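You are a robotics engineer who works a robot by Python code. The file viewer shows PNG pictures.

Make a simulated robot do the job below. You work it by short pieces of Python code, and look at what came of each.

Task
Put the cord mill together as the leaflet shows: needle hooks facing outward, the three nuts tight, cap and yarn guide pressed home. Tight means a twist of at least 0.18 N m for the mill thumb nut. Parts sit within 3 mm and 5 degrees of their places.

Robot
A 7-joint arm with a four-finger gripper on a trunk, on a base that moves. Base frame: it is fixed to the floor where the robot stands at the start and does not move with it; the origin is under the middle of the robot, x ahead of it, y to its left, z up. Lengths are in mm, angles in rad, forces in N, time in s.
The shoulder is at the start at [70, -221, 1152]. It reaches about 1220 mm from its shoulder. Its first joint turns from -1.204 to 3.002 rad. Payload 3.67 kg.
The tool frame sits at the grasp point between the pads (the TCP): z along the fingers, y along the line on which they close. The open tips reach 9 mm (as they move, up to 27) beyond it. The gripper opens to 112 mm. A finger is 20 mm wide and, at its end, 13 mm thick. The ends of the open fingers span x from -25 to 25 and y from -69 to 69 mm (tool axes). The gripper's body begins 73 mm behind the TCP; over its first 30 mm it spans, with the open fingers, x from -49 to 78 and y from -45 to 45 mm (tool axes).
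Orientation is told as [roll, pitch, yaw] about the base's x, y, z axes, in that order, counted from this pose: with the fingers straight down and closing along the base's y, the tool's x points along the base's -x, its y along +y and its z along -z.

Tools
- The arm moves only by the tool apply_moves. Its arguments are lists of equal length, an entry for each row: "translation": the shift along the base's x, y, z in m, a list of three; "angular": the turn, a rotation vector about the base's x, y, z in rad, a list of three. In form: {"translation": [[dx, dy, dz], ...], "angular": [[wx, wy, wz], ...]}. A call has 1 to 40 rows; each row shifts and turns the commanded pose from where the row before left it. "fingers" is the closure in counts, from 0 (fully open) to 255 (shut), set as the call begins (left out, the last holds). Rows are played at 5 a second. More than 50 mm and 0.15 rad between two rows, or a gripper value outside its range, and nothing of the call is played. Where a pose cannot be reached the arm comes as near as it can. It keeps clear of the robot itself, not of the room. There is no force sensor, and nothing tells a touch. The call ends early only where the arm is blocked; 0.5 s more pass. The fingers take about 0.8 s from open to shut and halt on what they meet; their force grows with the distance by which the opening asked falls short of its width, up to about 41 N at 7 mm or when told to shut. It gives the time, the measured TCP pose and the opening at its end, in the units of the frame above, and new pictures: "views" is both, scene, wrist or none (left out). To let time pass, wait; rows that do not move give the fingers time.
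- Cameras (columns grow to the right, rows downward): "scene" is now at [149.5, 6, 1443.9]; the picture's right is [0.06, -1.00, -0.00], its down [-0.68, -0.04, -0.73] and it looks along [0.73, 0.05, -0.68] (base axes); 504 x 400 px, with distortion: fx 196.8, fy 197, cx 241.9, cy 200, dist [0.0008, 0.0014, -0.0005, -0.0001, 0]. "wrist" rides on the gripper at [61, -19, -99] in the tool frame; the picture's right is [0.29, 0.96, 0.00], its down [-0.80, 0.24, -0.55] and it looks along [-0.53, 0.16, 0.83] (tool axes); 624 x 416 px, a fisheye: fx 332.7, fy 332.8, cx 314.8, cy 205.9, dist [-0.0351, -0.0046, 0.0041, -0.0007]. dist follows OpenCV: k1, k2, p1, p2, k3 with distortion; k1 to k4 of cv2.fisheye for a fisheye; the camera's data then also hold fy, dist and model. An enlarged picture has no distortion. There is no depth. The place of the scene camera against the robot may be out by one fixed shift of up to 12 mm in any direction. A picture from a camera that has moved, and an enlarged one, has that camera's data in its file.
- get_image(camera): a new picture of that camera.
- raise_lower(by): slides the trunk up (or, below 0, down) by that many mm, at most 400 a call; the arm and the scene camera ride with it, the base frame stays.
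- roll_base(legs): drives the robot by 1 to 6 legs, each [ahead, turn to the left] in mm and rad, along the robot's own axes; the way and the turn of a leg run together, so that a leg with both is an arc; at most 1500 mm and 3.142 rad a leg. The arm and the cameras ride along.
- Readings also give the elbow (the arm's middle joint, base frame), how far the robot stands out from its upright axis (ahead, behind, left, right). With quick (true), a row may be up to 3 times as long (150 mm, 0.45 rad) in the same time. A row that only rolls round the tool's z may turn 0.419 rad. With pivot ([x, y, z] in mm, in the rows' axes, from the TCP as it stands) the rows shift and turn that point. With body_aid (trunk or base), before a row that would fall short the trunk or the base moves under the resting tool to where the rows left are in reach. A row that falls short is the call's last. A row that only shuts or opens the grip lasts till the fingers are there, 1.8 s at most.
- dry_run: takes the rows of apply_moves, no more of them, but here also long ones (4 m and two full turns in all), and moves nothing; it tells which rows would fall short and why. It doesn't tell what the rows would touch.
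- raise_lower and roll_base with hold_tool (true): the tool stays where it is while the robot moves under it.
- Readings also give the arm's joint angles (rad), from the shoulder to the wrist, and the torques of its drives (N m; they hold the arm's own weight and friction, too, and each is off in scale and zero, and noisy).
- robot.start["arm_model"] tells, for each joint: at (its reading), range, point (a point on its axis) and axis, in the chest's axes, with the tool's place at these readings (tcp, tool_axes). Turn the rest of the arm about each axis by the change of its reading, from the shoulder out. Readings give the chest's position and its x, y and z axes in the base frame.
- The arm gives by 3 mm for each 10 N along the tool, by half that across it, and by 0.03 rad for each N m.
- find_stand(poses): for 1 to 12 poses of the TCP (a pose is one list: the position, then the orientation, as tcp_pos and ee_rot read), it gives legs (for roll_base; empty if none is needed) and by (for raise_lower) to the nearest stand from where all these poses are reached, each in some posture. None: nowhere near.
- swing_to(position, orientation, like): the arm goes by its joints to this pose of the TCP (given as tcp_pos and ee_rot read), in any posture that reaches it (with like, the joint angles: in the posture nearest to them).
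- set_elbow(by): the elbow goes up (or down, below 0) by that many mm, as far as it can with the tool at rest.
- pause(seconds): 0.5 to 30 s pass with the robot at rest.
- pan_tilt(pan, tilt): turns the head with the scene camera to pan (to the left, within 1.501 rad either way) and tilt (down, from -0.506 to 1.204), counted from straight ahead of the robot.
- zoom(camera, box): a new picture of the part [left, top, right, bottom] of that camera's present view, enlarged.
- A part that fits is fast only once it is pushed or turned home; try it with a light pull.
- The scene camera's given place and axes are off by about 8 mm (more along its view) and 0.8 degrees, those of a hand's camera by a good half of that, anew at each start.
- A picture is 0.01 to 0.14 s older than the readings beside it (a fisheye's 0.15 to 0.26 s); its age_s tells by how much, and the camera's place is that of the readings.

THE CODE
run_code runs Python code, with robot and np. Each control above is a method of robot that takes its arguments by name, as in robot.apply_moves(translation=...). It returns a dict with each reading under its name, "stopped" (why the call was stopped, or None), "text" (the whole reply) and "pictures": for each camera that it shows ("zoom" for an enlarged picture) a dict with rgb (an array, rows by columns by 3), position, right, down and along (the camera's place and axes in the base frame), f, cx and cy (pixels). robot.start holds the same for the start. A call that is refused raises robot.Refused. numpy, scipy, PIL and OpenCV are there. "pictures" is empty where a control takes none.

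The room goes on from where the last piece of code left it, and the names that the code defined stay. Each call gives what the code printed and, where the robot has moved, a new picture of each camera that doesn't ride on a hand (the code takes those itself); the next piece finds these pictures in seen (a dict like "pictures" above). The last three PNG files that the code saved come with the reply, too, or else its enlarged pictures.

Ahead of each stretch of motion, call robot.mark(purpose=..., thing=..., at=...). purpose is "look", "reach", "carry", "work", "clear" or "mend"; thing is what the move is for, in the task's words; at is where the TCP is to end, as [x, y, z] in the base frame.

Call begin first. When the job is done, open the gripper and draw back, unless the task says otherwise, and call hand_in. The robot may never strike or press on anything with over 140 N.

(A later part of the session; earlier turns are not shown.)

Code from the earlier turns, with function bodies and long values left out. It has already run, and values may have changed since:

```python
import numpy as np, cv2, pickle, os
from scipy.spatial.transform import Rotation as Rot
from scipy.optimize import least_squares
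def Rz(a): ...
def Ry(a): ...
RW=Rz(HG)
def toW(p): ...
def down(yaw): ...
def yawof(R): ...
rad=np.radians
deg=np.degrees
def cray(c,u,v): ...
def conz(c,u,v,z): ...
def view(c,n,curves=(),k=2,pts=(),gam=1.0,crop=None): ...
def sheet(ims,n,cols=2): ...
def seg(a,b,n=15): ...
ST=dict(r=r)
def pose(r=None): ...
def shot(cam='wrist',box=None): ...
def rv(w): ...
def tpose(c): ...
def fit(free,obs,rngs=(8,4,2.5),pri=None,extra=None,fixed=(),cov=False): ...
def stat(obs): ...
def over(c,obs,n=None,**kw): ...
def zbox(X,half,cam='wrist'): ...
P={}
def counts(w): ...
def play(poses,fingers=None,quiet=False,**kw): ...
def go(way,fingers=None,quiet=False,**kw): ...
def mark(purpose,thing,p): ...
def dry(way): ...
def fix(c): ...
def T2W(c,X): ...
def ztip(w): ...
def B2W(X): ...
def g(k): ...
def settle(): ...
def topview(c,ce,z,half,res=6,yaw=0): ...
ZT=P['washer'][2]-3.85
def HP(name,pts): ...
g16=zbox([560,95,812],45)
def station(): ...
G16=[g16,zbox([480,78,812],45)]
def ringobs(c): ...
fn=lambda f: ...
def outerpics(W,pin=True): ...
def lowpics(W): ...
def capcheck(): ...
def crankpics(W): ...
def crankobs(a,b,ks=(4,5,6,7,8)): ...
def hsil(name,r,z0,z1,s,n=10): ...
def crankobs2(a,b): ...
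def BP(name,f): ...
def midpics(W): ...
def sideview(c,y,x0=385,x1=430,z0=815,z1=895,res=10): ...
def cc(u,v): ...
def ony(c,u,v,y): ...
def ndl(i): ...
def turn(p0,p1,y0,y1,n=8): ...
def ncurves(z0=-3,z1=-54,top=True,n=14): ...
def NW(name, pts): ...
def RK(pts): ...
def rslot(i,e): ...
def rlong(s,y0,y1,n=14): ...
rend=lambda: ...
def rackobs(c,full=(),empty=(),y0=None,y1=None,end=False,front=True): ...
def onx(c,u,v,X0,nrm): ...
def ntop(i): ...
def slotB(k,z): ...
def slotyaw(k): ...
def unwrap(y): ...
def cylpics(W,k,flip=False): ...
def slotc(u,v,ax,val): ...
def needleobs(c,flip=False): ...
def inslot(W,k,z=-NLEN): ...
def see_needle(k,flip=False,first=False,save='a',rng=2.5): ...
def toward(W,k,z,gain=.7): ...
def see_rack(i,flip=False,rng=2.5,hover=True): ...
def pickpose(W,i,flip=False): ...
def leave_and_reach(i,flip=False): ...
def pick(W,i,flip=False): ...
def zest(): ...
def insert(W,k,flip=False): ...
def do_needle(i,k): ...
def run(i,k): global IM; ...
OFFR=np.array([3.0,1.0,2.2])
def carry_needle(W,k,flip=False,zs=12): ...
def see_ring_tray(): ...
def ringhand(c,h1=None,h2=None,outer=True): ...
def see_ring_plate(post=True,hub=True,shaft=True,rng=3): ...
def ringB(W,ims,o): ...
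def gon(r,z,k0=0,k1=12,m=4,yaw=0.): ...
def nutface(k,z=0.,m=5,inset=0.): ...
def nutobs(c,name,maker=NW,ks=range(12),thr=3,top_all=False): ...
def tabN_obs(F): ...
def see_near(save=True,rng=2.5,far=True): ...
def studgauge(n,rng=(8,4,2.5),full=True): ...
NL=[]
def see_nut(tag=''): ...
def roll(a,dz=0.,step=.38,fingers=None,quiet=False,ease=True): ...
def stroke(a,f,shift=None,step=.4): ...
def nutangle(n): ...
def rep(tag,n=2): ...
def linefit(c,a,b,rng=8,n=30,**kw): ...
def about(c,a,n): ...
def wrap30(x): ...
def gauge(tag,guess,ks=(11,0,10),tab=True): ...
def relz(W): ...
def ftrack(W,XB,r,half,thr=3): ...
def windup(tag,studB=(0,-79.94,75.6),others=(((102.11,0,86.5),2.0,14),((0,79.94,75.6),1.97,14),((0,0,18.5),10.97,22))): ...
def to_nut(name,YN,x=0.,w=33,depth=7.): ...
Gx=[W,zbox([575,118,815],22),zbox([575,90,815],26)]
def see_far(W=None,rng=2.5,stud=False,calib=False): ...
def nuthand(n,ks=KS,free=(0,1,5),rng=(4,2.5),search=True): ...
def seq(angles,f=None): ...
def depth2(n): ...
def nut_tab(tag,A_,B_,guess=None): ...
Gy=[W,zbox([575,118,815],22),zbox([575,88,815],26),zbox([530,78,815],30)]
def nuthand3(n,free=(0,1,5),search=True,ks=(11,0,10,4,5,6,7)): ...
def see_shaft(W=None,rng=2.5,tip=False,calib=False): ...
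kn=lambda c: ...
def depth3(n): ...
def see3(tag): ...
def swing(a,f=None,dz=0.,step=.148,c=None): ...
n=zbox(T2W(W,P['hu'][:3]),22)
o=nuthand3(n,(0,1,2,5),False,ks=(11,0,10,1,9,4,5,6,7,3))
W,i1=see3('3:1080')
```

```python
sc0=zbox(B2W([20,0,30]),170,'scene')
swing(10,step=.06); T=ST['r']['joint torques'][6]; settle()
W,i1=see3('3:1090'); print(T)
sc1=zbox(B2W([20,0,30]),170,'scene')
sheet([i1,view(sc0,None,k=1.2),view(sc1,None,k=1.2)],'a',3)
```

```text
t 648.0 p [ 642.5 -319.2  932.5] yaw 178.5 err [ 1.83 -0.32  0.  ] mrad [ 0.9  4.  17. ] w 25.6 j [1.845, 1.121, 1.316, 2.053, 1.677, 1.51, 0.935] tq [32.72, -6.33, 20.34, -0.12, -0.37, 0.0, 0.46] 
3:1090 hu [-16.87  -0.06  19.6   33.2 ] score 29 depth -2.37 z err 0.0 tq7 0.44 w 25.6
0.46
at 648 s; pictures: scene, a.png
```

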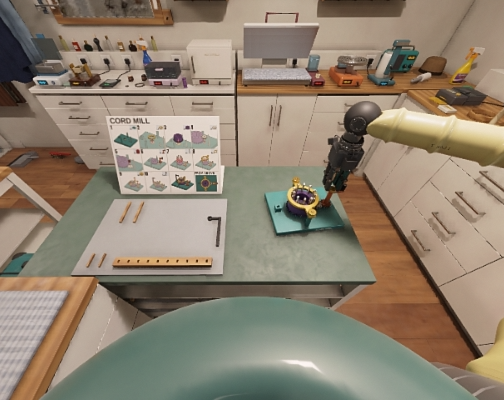

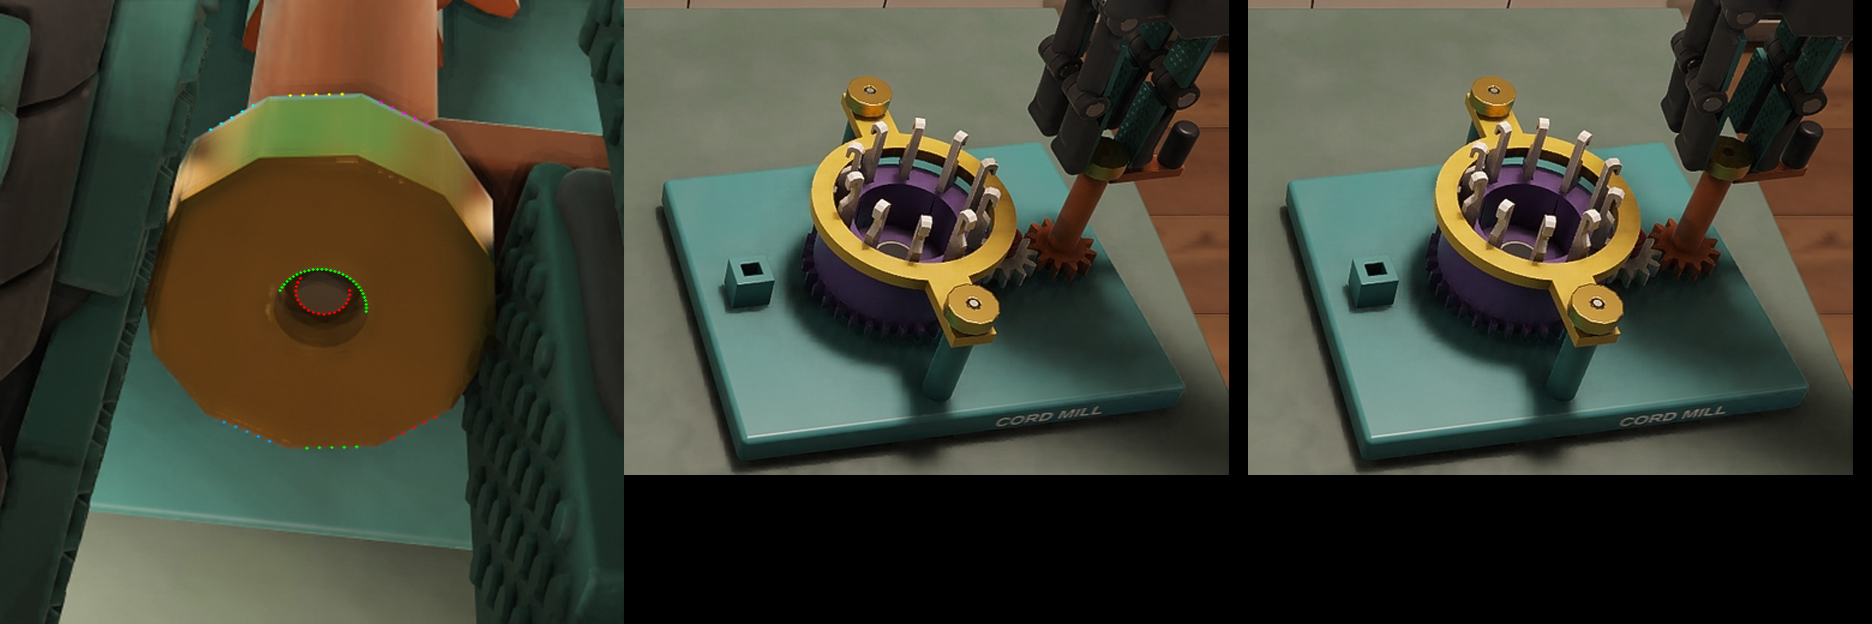

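```python
p=ST['cp'].copy(); mark('clear','nut',p+[0,0,30])
play([(p,ST['cR'])],186,quiet=True)
t_=np.array([689.3,-206.6,920.0]); R1=down(rad(-183.))
go([(p+[0,0,12],None,45),(p+[0,0,32],None,90)],quiet=True)
mark('reach','nut',t_+[3,1,1])
go([((p+t_)/2+[0,0,44],R1,120),(t_+[0,0,44],R1,120),(t_+[0,0,36],None,60)],fingers=181,acc=2,quiet=True)
go([(t_,None,35)]); settle()
P['hu']=np.array([.5,0,21.,0,0,-8.])
W=station(); n=zbox(T2W(W,P['hu'][:3]),22); s,i0=ftrack(W,(0,79.94,75.6),1.97,16,2); print(s)
P['hu'][:3]=s+[0,0,.3]; o=nutobs(n,'hu',HP,(0,1,11,10,2,4,5,6,7)); print(fit([('hu',[0,1,2,5])],o,(6,4,2.5),cov=True))
sheet([over(n,o,None,k=1),view(W,None,k=1.5)],'a',2)
```

```text
t 654.4 p [ 691.49 -207.28  920.4 ] yaw 176.8 err [ 2.19 -0.68  0.4 ] mrad [ 0.3  5.  -3.5] w 32.1 j [1.815, 0.876, 1.295, 1.953, 1.688, 1.436, 1.098] tq [38.35, -5.44, 19.69, -1.42, -0.1, 0.1, -0.06] 
[ 0.68  0.21 21.25]
   hu [ 0.99  0.13 21.    0.    0.   -7.85] +- [0.06 0.03 0.11 0.53]
[(5, 0.1), (5, 0.03), (5, 0.07), (5, 0.07), (4, 0.05), (5, 0.12), (5, 0.07), (5, 0.06), (5, 0.01)]
at 655 s; pictures: scene, a.png
```

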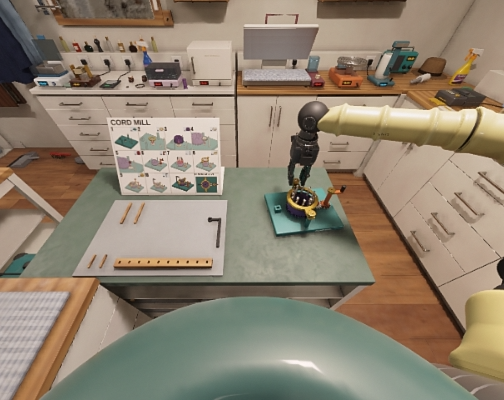

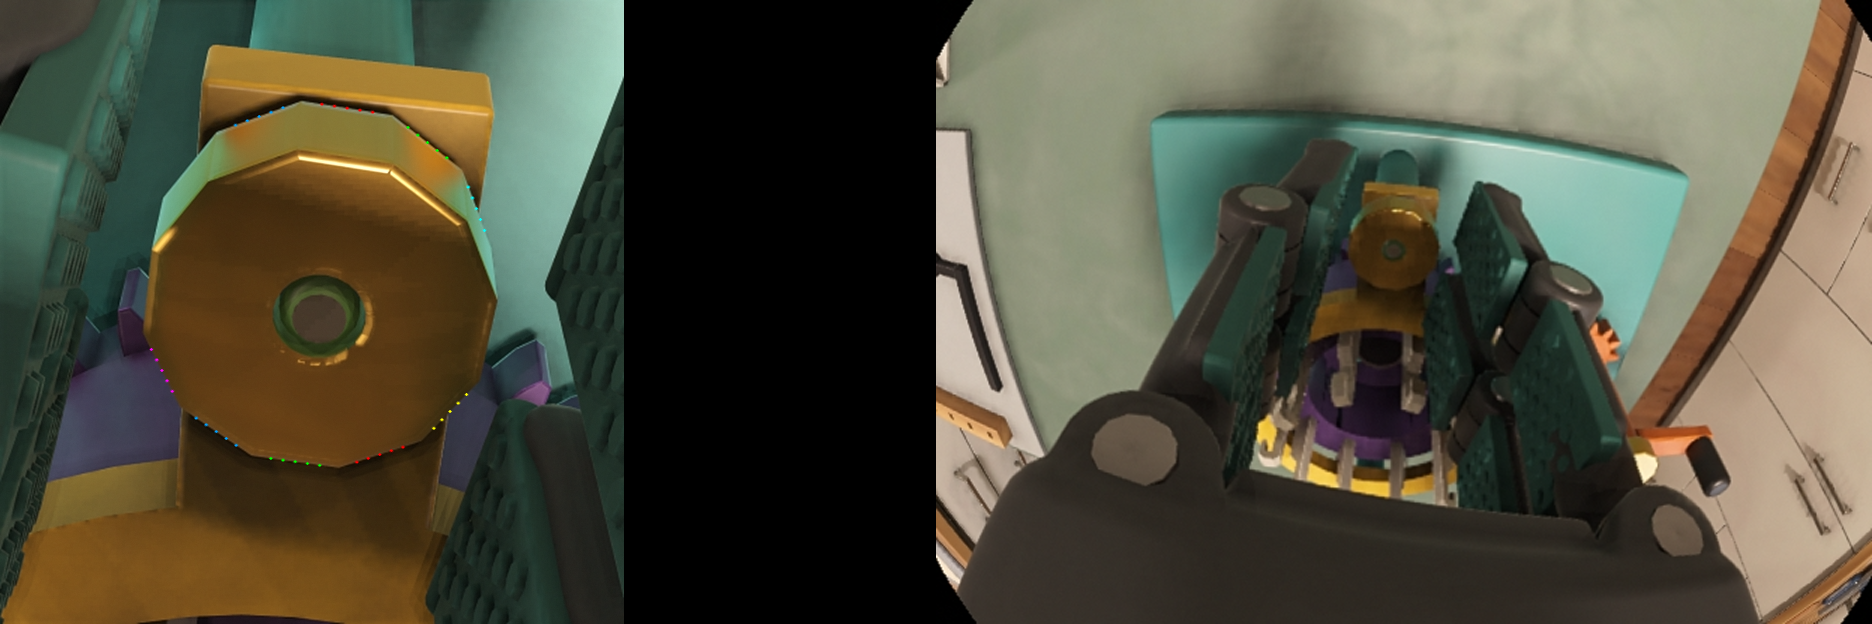

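```python
mark('work','nut',tpose(W)[0]); ims=[]; adv=0; P['hu'][:2]=[.7,0]
for k in range(4):
    a1=P['hu'][5]; seq([3,7,8,6],255 if k==0 else None); T=ST['r']['joint torques'][6]; settle()
    W,i=see_nut('2:re%d'%k); sl=(P['hu'][5]-a1+4)%30-4; adv+=24-sl; print('depth %.2f'%depth2(NL[-1][2])[0],'slid %.1f'%sl,'advanced %.1f'%adv,T); ims.append(cv2.resize(i,(468,468)))
    if sl>9 or T>.55: break
sheet(ims,'a',4)
```

```text
t 656.5 p [ 691.81 -207.26  920.3 ] yaw 154.0 err [ 2.51 -0.66  0.3 ] mrad [-2.7 -0.9 17.3] w 23.5 j [1.82, 0.874, 1.286, 1.955, 1.682, 1.429, 1.499] tq [40.65, -4.88, 21.19, -1.0, 0.24, -0.38, 0.51] 
2:re0 hu [ 0.6  -0.08 21.    0.    0.    4.59] res 0.15 stud depth 0.36 [(19, 0.29)] z 920.3 cmd 920.0 yawerr 7.3 tq7 0.3 j7 1.51
depth 0.37 slid 12.4 advanced 11.6 0.51
at 657 s; pictures: scene, a.png
```

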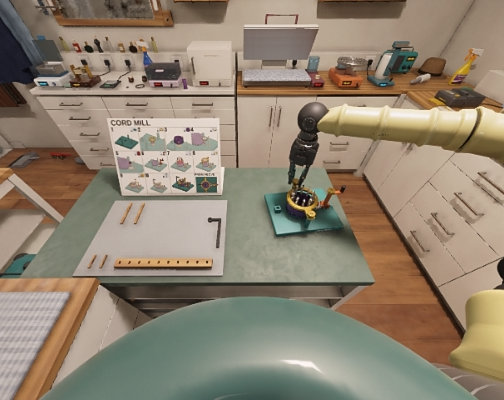

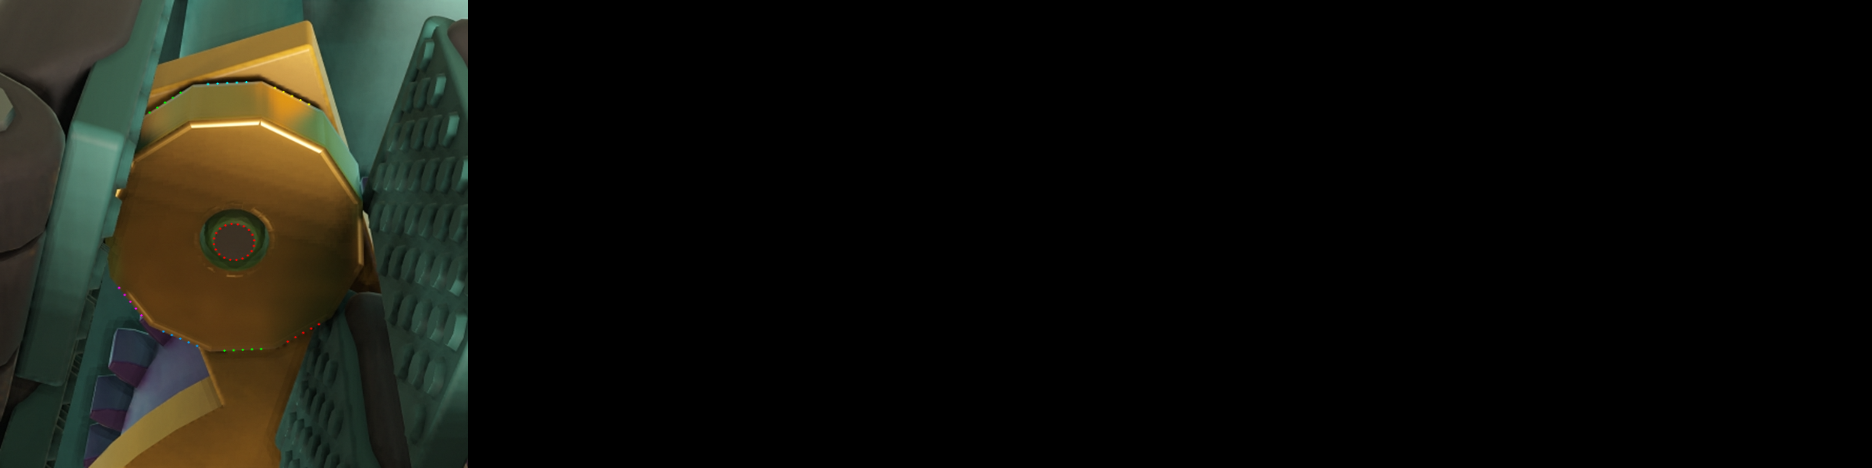

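```python
sg=zbox([520,92,812],85,'scene')
for c in list(G16)+Gx+Gy+[g16,sg]: fix(c)
ims=[topview(c,[520,95,816],816,80,3.8) for c in (sg,Gy[0],g16,G16[0],G16[1],Gy[3])]
ims=[(255*(i/255.)**.7).astype(np.uint8) for i in ims]
sheet(ims,'a',3)
sheet([view(c,None,k=1,gam=.7) for c in (g16,G16[0],G16[1],Gy[1],Gy[3],Gx[2])],'b',3)
print([c['o'] for c in (g16,G16[0],Gx[0],Gy[0])])
```

```text
[array([609.92, 151.55, 977.68]), array([609.92, 151.55, 977.68]), array([548.49, 134.55, 959.72]), array([507.51, 206.03, 960.02])]
at 657 s; pictures: a.png, b.png
```

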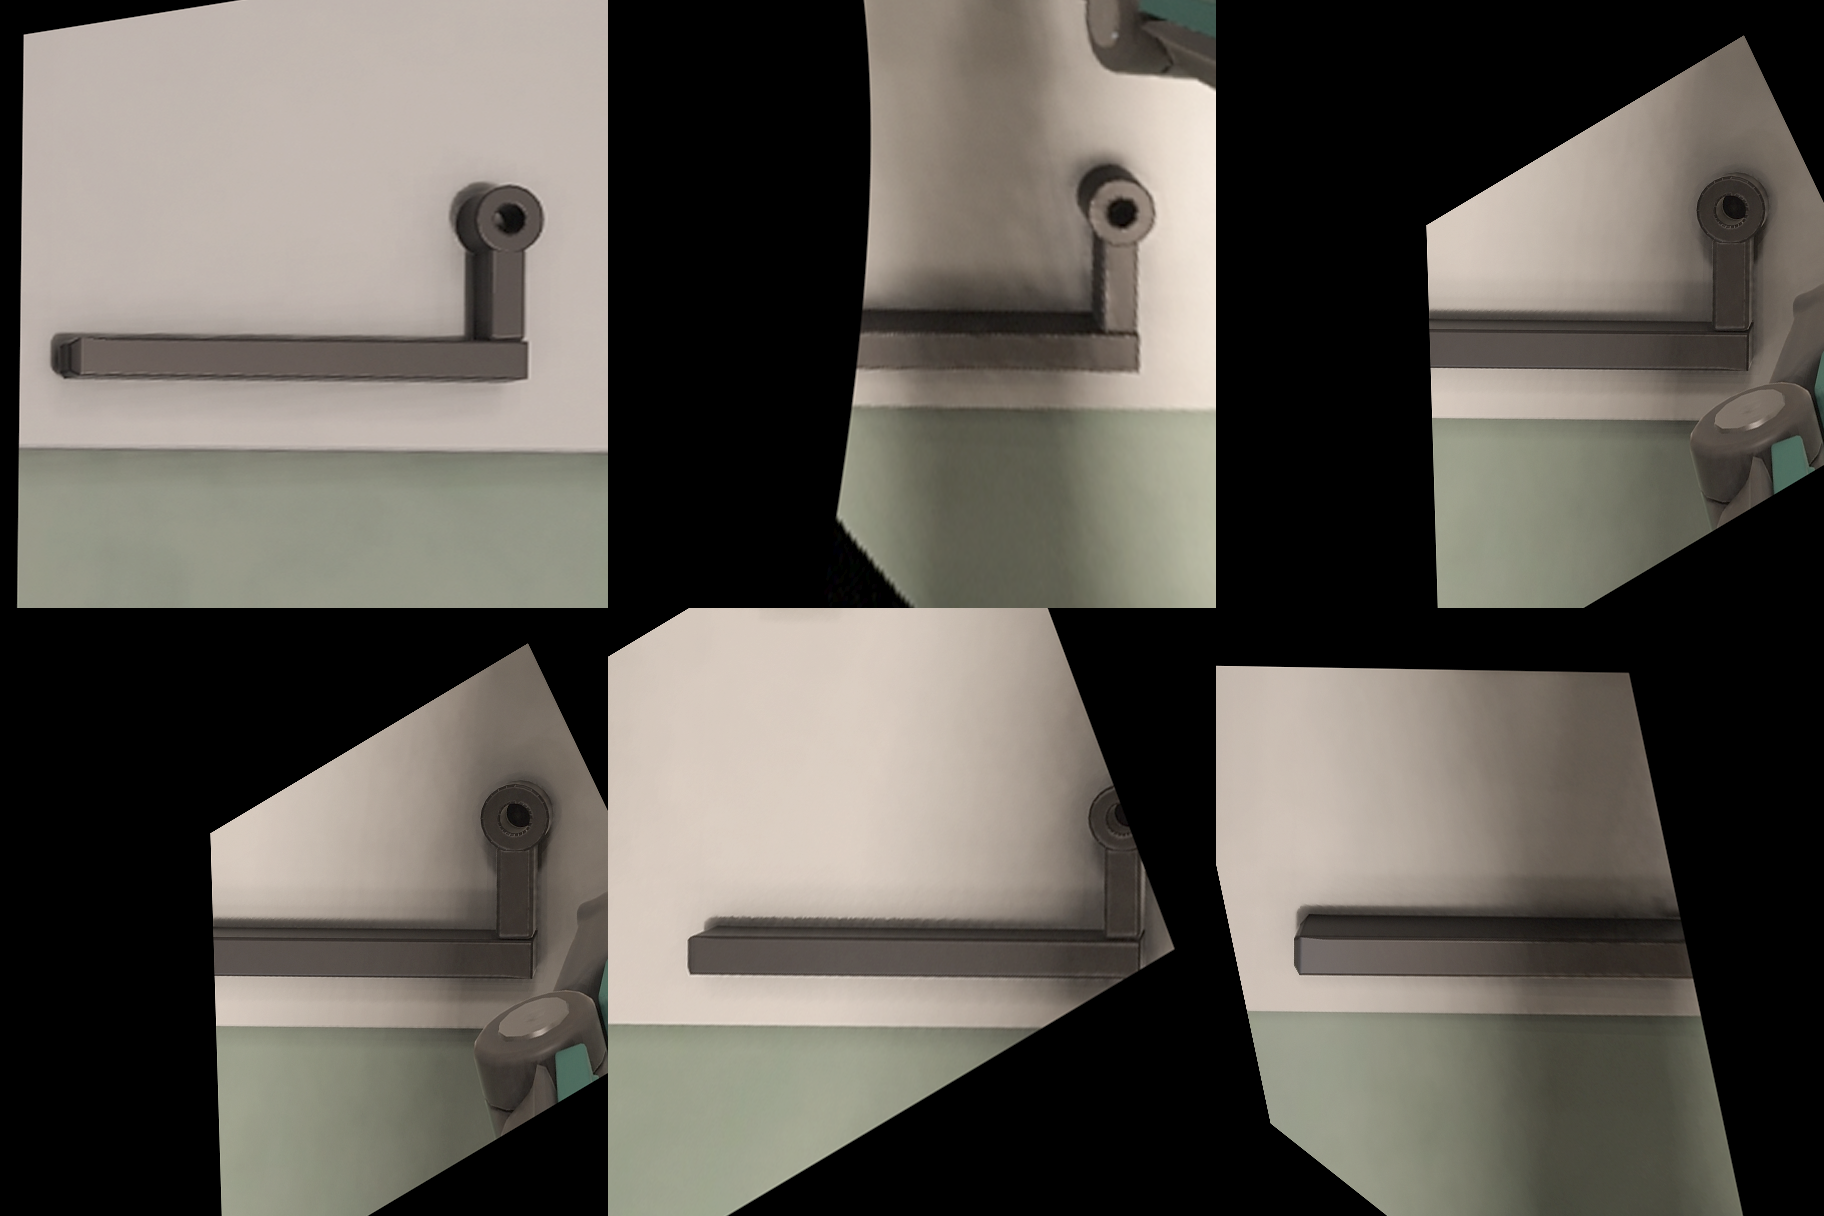

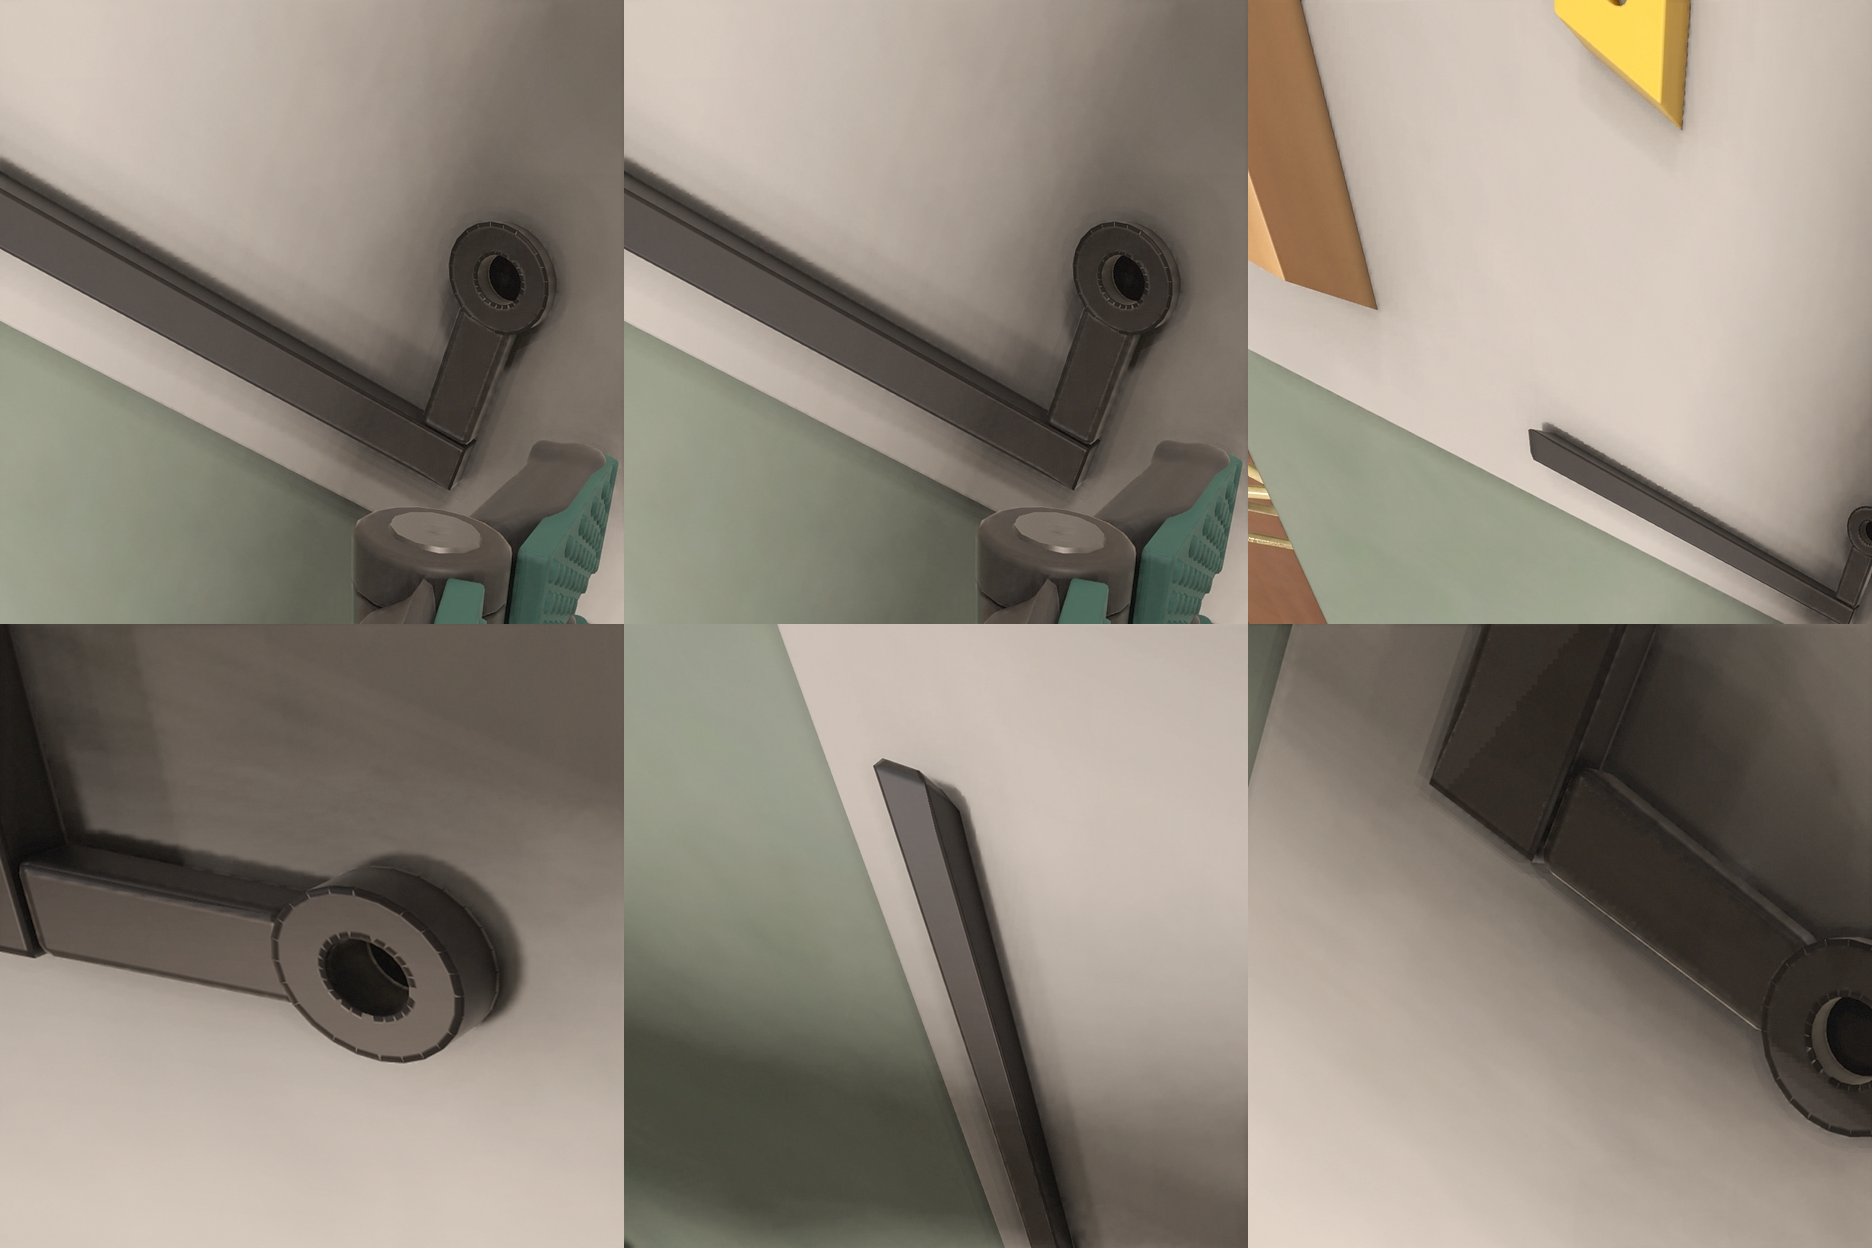

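```python
s=fix(shot('scene')); sl=zbox([760,290,930],330,'scene'); view(sl,'a',k=2)
print(ST['r']['elbow'],toW(ST['r']['elbow']),ST['r']['chest position'],ST['r']['chest axes'])
AM=robot.start['arm_model']; Q0=np.array(AM['at']); QR=np.array(AM['range'])
def chest(r=None):
    r=r or ST['r']; return toW(r['chest position']), RW.T@np.array(r['chest axes']).T
def FK(q,ch=None):
    o,Rc=ch or chest(); R=np.eye(3); t=np.zeros(3); pts=[]
    for i in range(7):
        a=np.array(AM['axis'][i]); a/=np.linalg.norm(a); p=np.array(AM['point'][i]); pts.append(o+Rc@(R@p+t))
        Ri=rv(a*(q[i]-Q0[i])); t=R@(p-Ri@p)+t; R=R@Ri
    return o+Rc@(R@np.array(AM['tcp'])+t), Rc@R@np.array(AM['tool_axes']).T, np.array(pts)
p_,R_,pts=FK(ST['r']['joint angles']); print(p_,pose()[0],Rot.from_matrix(R_@pose()[1].T).as_rotvec()); print(pts)
```

```text
[289.9, 92.0, 1207.3] [ 416.93 -600.08 1207.3 ] [758.1, 649.9, 1126.6] [[0.2616, -0.9652, -0.0003], [0.9652, 0.2616, 0.0007], [-0.0006, -0.0005, 1.0]]
[ 692.59 -207.08  919.16] [ 691.81 -207.26  920.3 ] [-0. -0.  0.]
[[  72.32 -137.16 1126.58]
 [  72.03 -222.46 1126.52]
 [ 168.7  -342.5  1151.14]
 [ 422.84 -600.   1205.26]
 [ 530.64 -486.01 1187.34]
 [ 692.26 -206.35 1140.66]
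 [ 692.34 -206.56 1085.66]]
at 657 s; pictures: a.png
```

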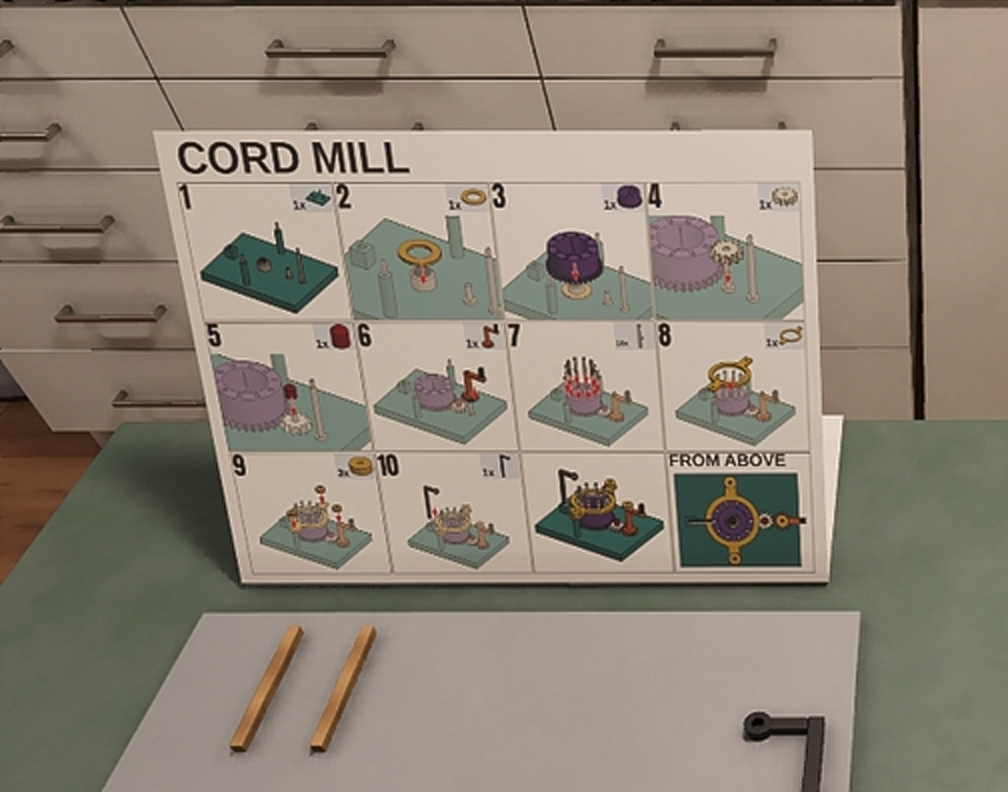

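```python
bl=conz(sl,120.3,290.3,803);br=conz(sl,413.8,290.3,803); print(bl,br)
d=(bl-br)/np.linalg.norm(bl-br); wd=np.linalg.norm(bl-br)
o1,d1=cray(sl,76.3,65.3);o2,d2=cray(sl,405.8,64.3)
t=np.linalg.lstsq(np.stack([d1,-d2],1),bl-br,rcond=None)[0]; tl=o1+d1*t[0];trr=o2+d2*t[1]; print(tl,trr)
GY=rad(-.55); GF=np.array([460.3,83.2,ZT+4.])
RGl=Rz(GY)@np.array([[0,0,1.],[1,0,0],[0,1,0]])   # columns: guide x (arm), y (normal), z (foot->head) when lying
RGu=Rz(rad(P['B'][3]))
def toolinG(al,zg):
    """tool pose in the guide's frame: lowest corner of the rear pads 1 mm above the tray, at zg from the foot"""
    a=rad(al); z=np.array([0,-np.cos(a),-np.sin(a)]); x=np.array([0,np.sin(a),-np.cos(a)]); R=np.stack([x,np.cross(z,x),z],1)
    return np.array([0,-3.,zg])-R@np.array([-25.4,0,ztip(10)]),R
def IK(p,R,q0,ch=None,wq=.002):
    def f(q):
        a,b,_=FK(q,ch); return np.r_[(a-p)/100,Rot.from_matrix(b@R.T).as_rotvec(),wq*(q-q0)]
    s=least_squares(f,np.clip(q0,QR[:,0]+.011,QR[:,1]-.011),bounds=(QR[:,0]+.01,QR[:,1]-.01)); return s.x,np.abs(s.fun[:6]).max()
qn=np.array(ST['r']['joint angles'])
for al in (30,35,40,45,50,55):
    t_,Rt_=toolinG(al,85)
    pp,Rp=GF+RGl@t_,RGl@Rt_; pu,Ru=B2W([-84.56,0,2])+RGu@t_,RGu@Rt_
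    q1,e1=IK(pp,Rp,np.array([1.6,.4,1.4,1.9,.9,1.6,-1.4])); q2,e2=IK(pu,Ru,np.array([1.7,.8,1.35,1.9,1.1,1.9,1.4]))
    print(al,'pick',pp,q1,round(e1,4),'wrist',FK(q1)[2][5],'elbow',FK(q1)[2][3]); print('   place',pu,q2,round(e2,4),'wrist',FK(q2)[2][5],'elbow',FK(q2)[2][3])
```

```text
[713.6 505.3 803. ] [708.25  81.58 803.  ]
[ 867.99  503.98 1061.52] [ 862.95   80.27 1062.15]
30 pick [537.08  82.46 845.49] [ 1.32  0.39  1.68  1.86  1.88  1.7  -1.63] 0.0 wrist [ 647.84   81.41 1037.31] elbow [ 551.61 -389.36 1008.47]
   place [ 635.69 -128.38  902.53] [1.64 0.54 1.24 1.53 2.43 2.   0.9 ] 0.0 wrist [ 825.82 -103.12 1013.33] elbow [ 534.57 -462.05 1147.71]
35 pick [540.3   82.43 846.07] [ 1.3   0.38  1.7   1.81  1.94  1.73 -1.66] 0.0 wrist [ 667.36   81.22 1027.5 ] elbow [ 550.26 -384.7   997.06]
   place [ 636.26 -128.3   905.75] [1.59 0.58 1.36 1.57 2.33 2.   0.95] 0.0 wrist [ 816.1  -104.41 1032.84] elbow [ 526.72 -477.52 1126.44]
40 pick [543.55  82.4  846.36] [ 1.27  0.37  1.71  1.76  2.    1.77 -1.68] 0.0 wrist [ 685.94   81.04 1016.03] elbow [ 548.79 -379.37  985.58]
   place [ 636.55 -128.27  909.  ] [1.54 0.6  1.47 1.61 2.24 2.   0.99] 0.0 wrist [ 804.72 -105.91 1051.43] elbow [ 519.39 -489.5  1107.65]
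45 pick [546.82  82.37 846.37] [ 1.25  0.36  1.73  1.71  2.06  1.8  -1.69] 0.0 wrist [ 703.46   80.88 1002.99] elbow [ 547.15 -373.49  974.09]
   place [ 636.56 -128.26  912.27] [1.49 0.63 1.57 1.66 2.15 2.   1.03] 0.0 wrist [ 791.79 -107.63 1068.94] elbow [ 512.48 -499.08 1090.69]
50 pick [550.08  82.34 846.1 ] [ 1.23  0.35  1.74  1.66  2.12  1.84 -1.7 ] 0.0 wrist [719.77  80.72 988.46] elbow [ 545.3  -367.18  962.63]
   place [ 636.29 -128.3   915.53] [1.47 0.65 1.62 1.7  2.08 1.98 1.04] 0.0 wrist [ 777.38 -109.53 1085.25] elbow [ 506.6  -507.52 1085.44]
55 pick [553.3   82.31 845.54] [ 1.2   0.33  1.76  1.61  2.18  1.88 -1.7 ] 0.0 wrist [734.75  80.58 972.57] elbow [ 543.19 -360.52  951.21]
   place [ 635.74 -128.37  918.75] [1.49 0.67 1.63 1.75 2.03 1.93 1.04] 0.0 wrist [ 761.63 -111.62 1100.23] elbow [ 501.28 -516.45 1093.3 ]
at 657 s; pictures: none, as the robot has not moved
```

```python
ims=[]
def sockbox(z,hx=5.25,hy=4.3,n=8):
    c=[[-hx,-hy],[hx,-hy],[hx,hy],[-hx,hy],[-hx,-hy]]; return B2W(np.vstack([seg(np.r_[c[i],z],np.r_[c[i+1],z],n) for i in range(4)])+[P['sock'][0],0,0])
for nm in ('d13S','d14S','d15S','s18','s19','s20'):
    c=fix(globals()[nm]); ims.append(view(c,None,[sockbox(22.87),sockbox(10),sockbox(0)],k=1,gam=.7))
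sheet(ims,'a',3)
AL=48.;ZG=85.; tG,RtG=toolinG(AL,ZG)
pp,Rp=GF+RGl@tG,RGl@RtG; pu,Ru=B2W([-84.56,0,2])+RGu@tG,RGu@RtG
print(pp,pu); print(Rp,Ru); print(Rot.from_matrix(Rp.T@Ru).as_rotvec(),deg(yawof(ST['cR'])))
def slerp(A,B,f): return rv(Rot.from_matrix(B@A.T).as_rotvec()*f)@A
p=ST['cp'].copy(); y0=unwrap(deg(yawof(ST['cR'])))
tilt=lambda a,yaw:Rz(GY)@Ry(rad(a))@down(rad(yaw))
print(np.abs(tilt(AL,0)-Rp).max())
way=[(p+[0,0,50],ST['cR']),(np.array([640,-130,1010.]),tilt(8,y0*.75)),(np.array([570,-20,1000.]),tilt(28,y0*.35)),(pp+[-10,0,90],tilt(AL,0)),(pp,Rp),(pp+[0,0,120],Rp),(np.array([580,0,1030.]),tilt(45,-80)),(pu+[0,0,90],slerp(tilt(45,-80),Ru,.7)),(pu+[0,0,45],Ru),(pu,Ru)]
dry(way)
```

```text
[548.78  82.35 846.24] [ 636.43 -128.28  914.23]
[[-0.67  0.01 -0.74]
 [ 0.01  1.    0.01]
 [ 0.74  0.   -0.67]] [[ 0.74  0.13 -0.66]
 [ 0.1  -0.99 -0.09]
 [-0.67  0.   -0.74]]
[-0.16 -0.15  3.03] 153.00000000000003
1.1102230246251565e-16
every row is in reach
at 657 s; pictures: scene, a.png
```

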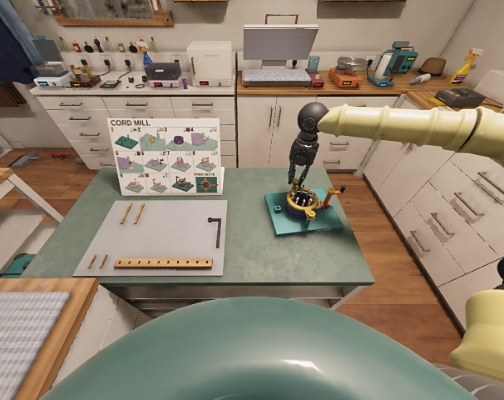

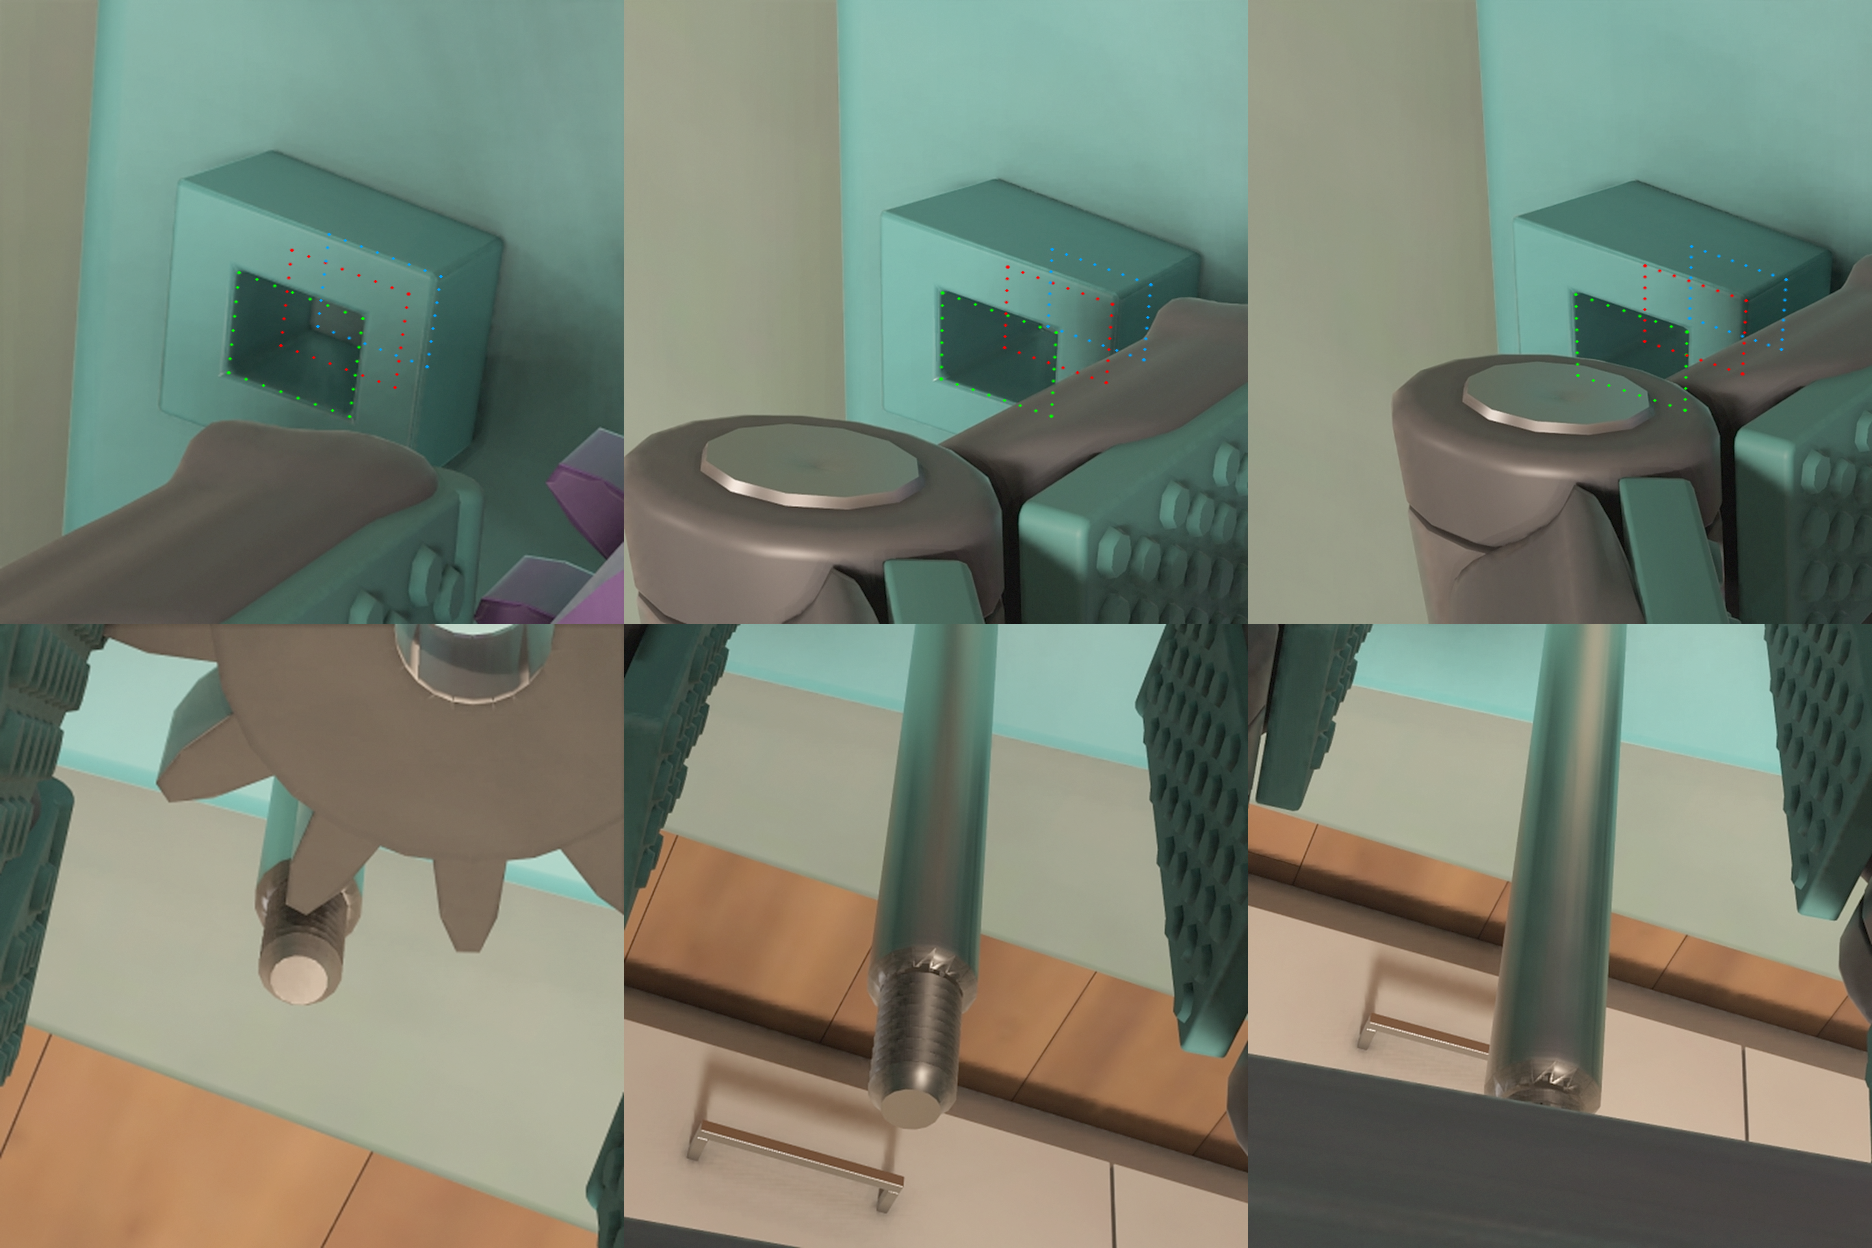

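```python
p=ST['cp'].copy(); mark('clear','nut',p+[0,0,45])
play([(p,ST['cR'])],190,quiet=True)
go([(p+[0,0,14],None,45),(p+[0,0,48],None,110)],quiet=True)
mark('reach','yarn guide',pp); t_=pp-OFFR
way=[(np.array([672,-165,1010.]),tilt(4,y0*.87),170),(np.array([620,-70,1020.]),tilt(18,y0*.55),200),(np.array([565,30,985.]),tilt(36,y0*.2),200),(t_+[-4,-4,95],tilt(AL,0),160),(t_+[0,0,72],None,80)]
go(way,fingers=counts(22),acc=3,w=.7); settle()
print('elbow',toW(ST['r']['elbow'])); print(FK(ST['r']['joint angles'])[2])
W=station(); view(W,'a',[GF+np.array([[0,5,4],[120,5,4],[0,-5,4],[120,-5,4]])@Rz(GY).T],k=2);
```

```text
t 666.1 p [549.66  79.75 916.2 ] yaw -0.9 err [ 3.88 -1.6   0.16] mrad [-0.7 -2.7 -6. ] w 22.3 j [1.426, 0.374, 1.628, 1.714, 2.264, 1.752, -1.705] tq [46.66, 1.69, 19.66, 5.02, 1.02, 0.04, -0.03] 
elbow [ 560.97 -380.8  1059.  ]
[[  71.52 -137.14 1128.75]
 [  71.23 -222.44 1128.72]
 [ 214.8  -279.93 1107.74]
 [ 563.26 -380.05 1058.97]
 [ 634.88 -239.32 1057.66]
 [ 712.27   77.65 1065.28]
 [ 671.49   78.24 1028.36]]
at 667 s; pictures: scene, a.png
```

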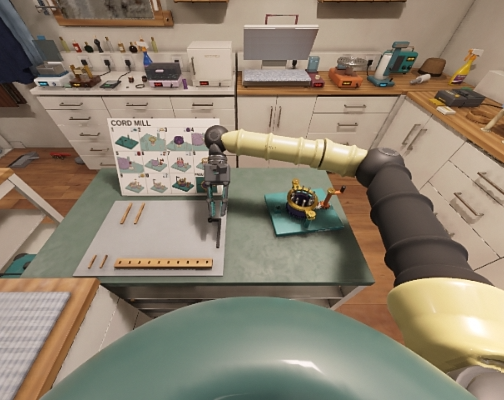

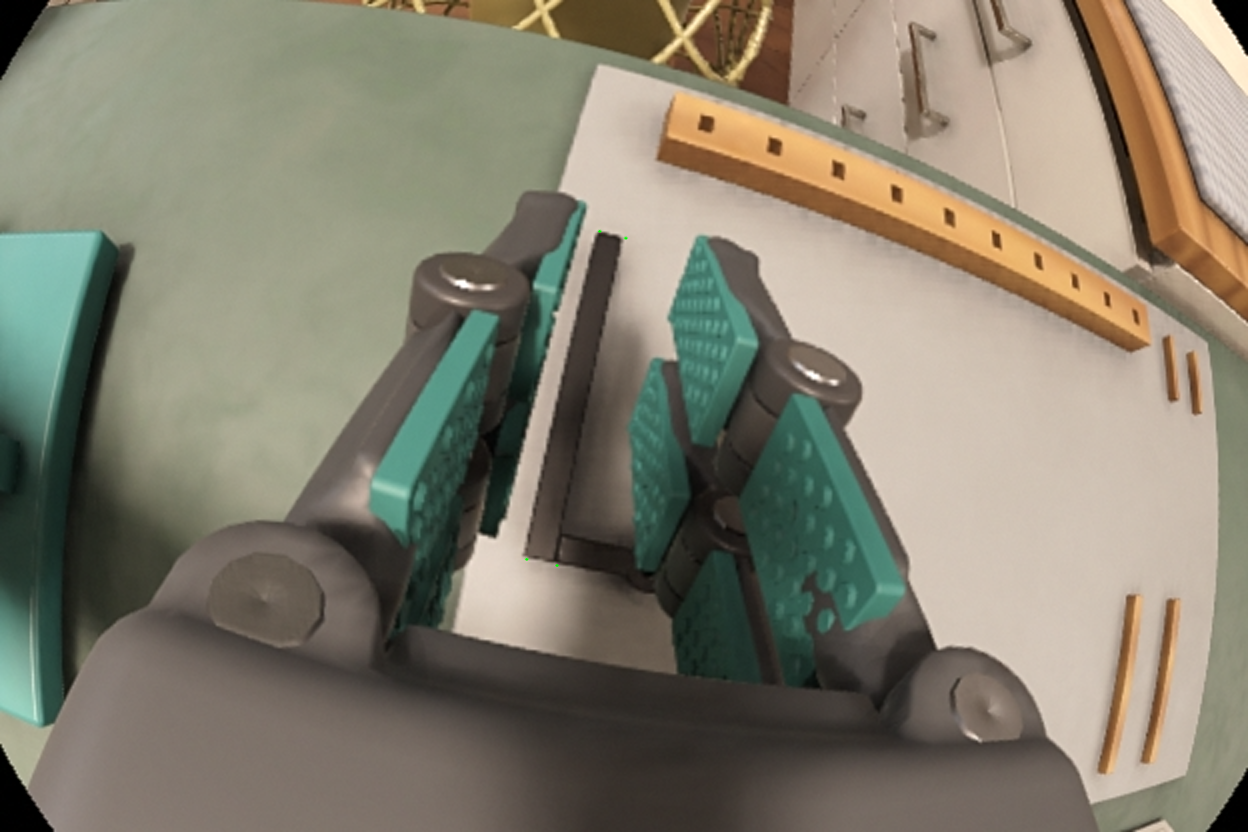

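```python
P['gl']=np.array([460.3,83.2,ZT+4.,-.55]); P['gdm']=np.array([119.6,5.0,4.0,1.5]); P['eye']=np.array([36.6,115.0,9.0,4.0])
def GL(pts):
    M=np.array([[0,0,1.],[1,0,0],[0,1,0]])
    return lambda c:(pts() if callable(pts) else pts)@(Rz(rad(P['gl'][3]))@M).T+P['gl'][:3]
def gedge(sx,sy,z0,z1,n=20): return lambda:seg([sx*(P['gdm'][1]-.05),sy*(P['gdm'][2]-.05),z0],[sx*(P['gdm'][1]-.05),sy*(P['gdm'][2]-.05),z1],n)
ghead=lambda sy=1:(lambda:seg([-4,sy*P['gdm'][2],P['gdm'][0]],[3.5,sy*P['gdm'][2],P['gdm'][0]],7))
gfoot=lambda sy=1,ch=True:(lambda:seg([-3,sy*(P['gdm'][2]-(P['gdm'][3] if ch else 0)),0 if ch else P['gdm'][3]],[3,sy*(P['gdm'][2]-(P['gdm'][3] if ch else 0)),0 if ch else P['gdm'][3]],6))
geye=lambda a0,a1,sy=1:(lambda:np.array([[P['eye'][0]+P['eye'][2]*np.cos(t),sy*P['eye'][3],P['eye'][1]+P['eye'][2]*np.sin(t)] for t in np.radians(np.linspace(a0,a1,16))]))
Wg1=W; z1=zbox([475,83,816],22); z2=zbox([570,88,816],26); z3=zbox([520,83,816],48)
for c in [Gy[2],Gy[3],Gy[1],G16[0],G16[1]]: fix(c)
cv=lambda c:[GL(f)(c) for f in (gedge(-1,1,3,118),gedge(1,1,3,108),ghead(),gfoot(),geye(0,350),gfoot(1,False))]
sheet([view(c,None,cv(c),k=1,gam=.7) for c in (z1,z2,z3,Gy[2],Gy[3],G16[0])],'a',3)
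```

```text
at 667 s; pictures: a.png
```

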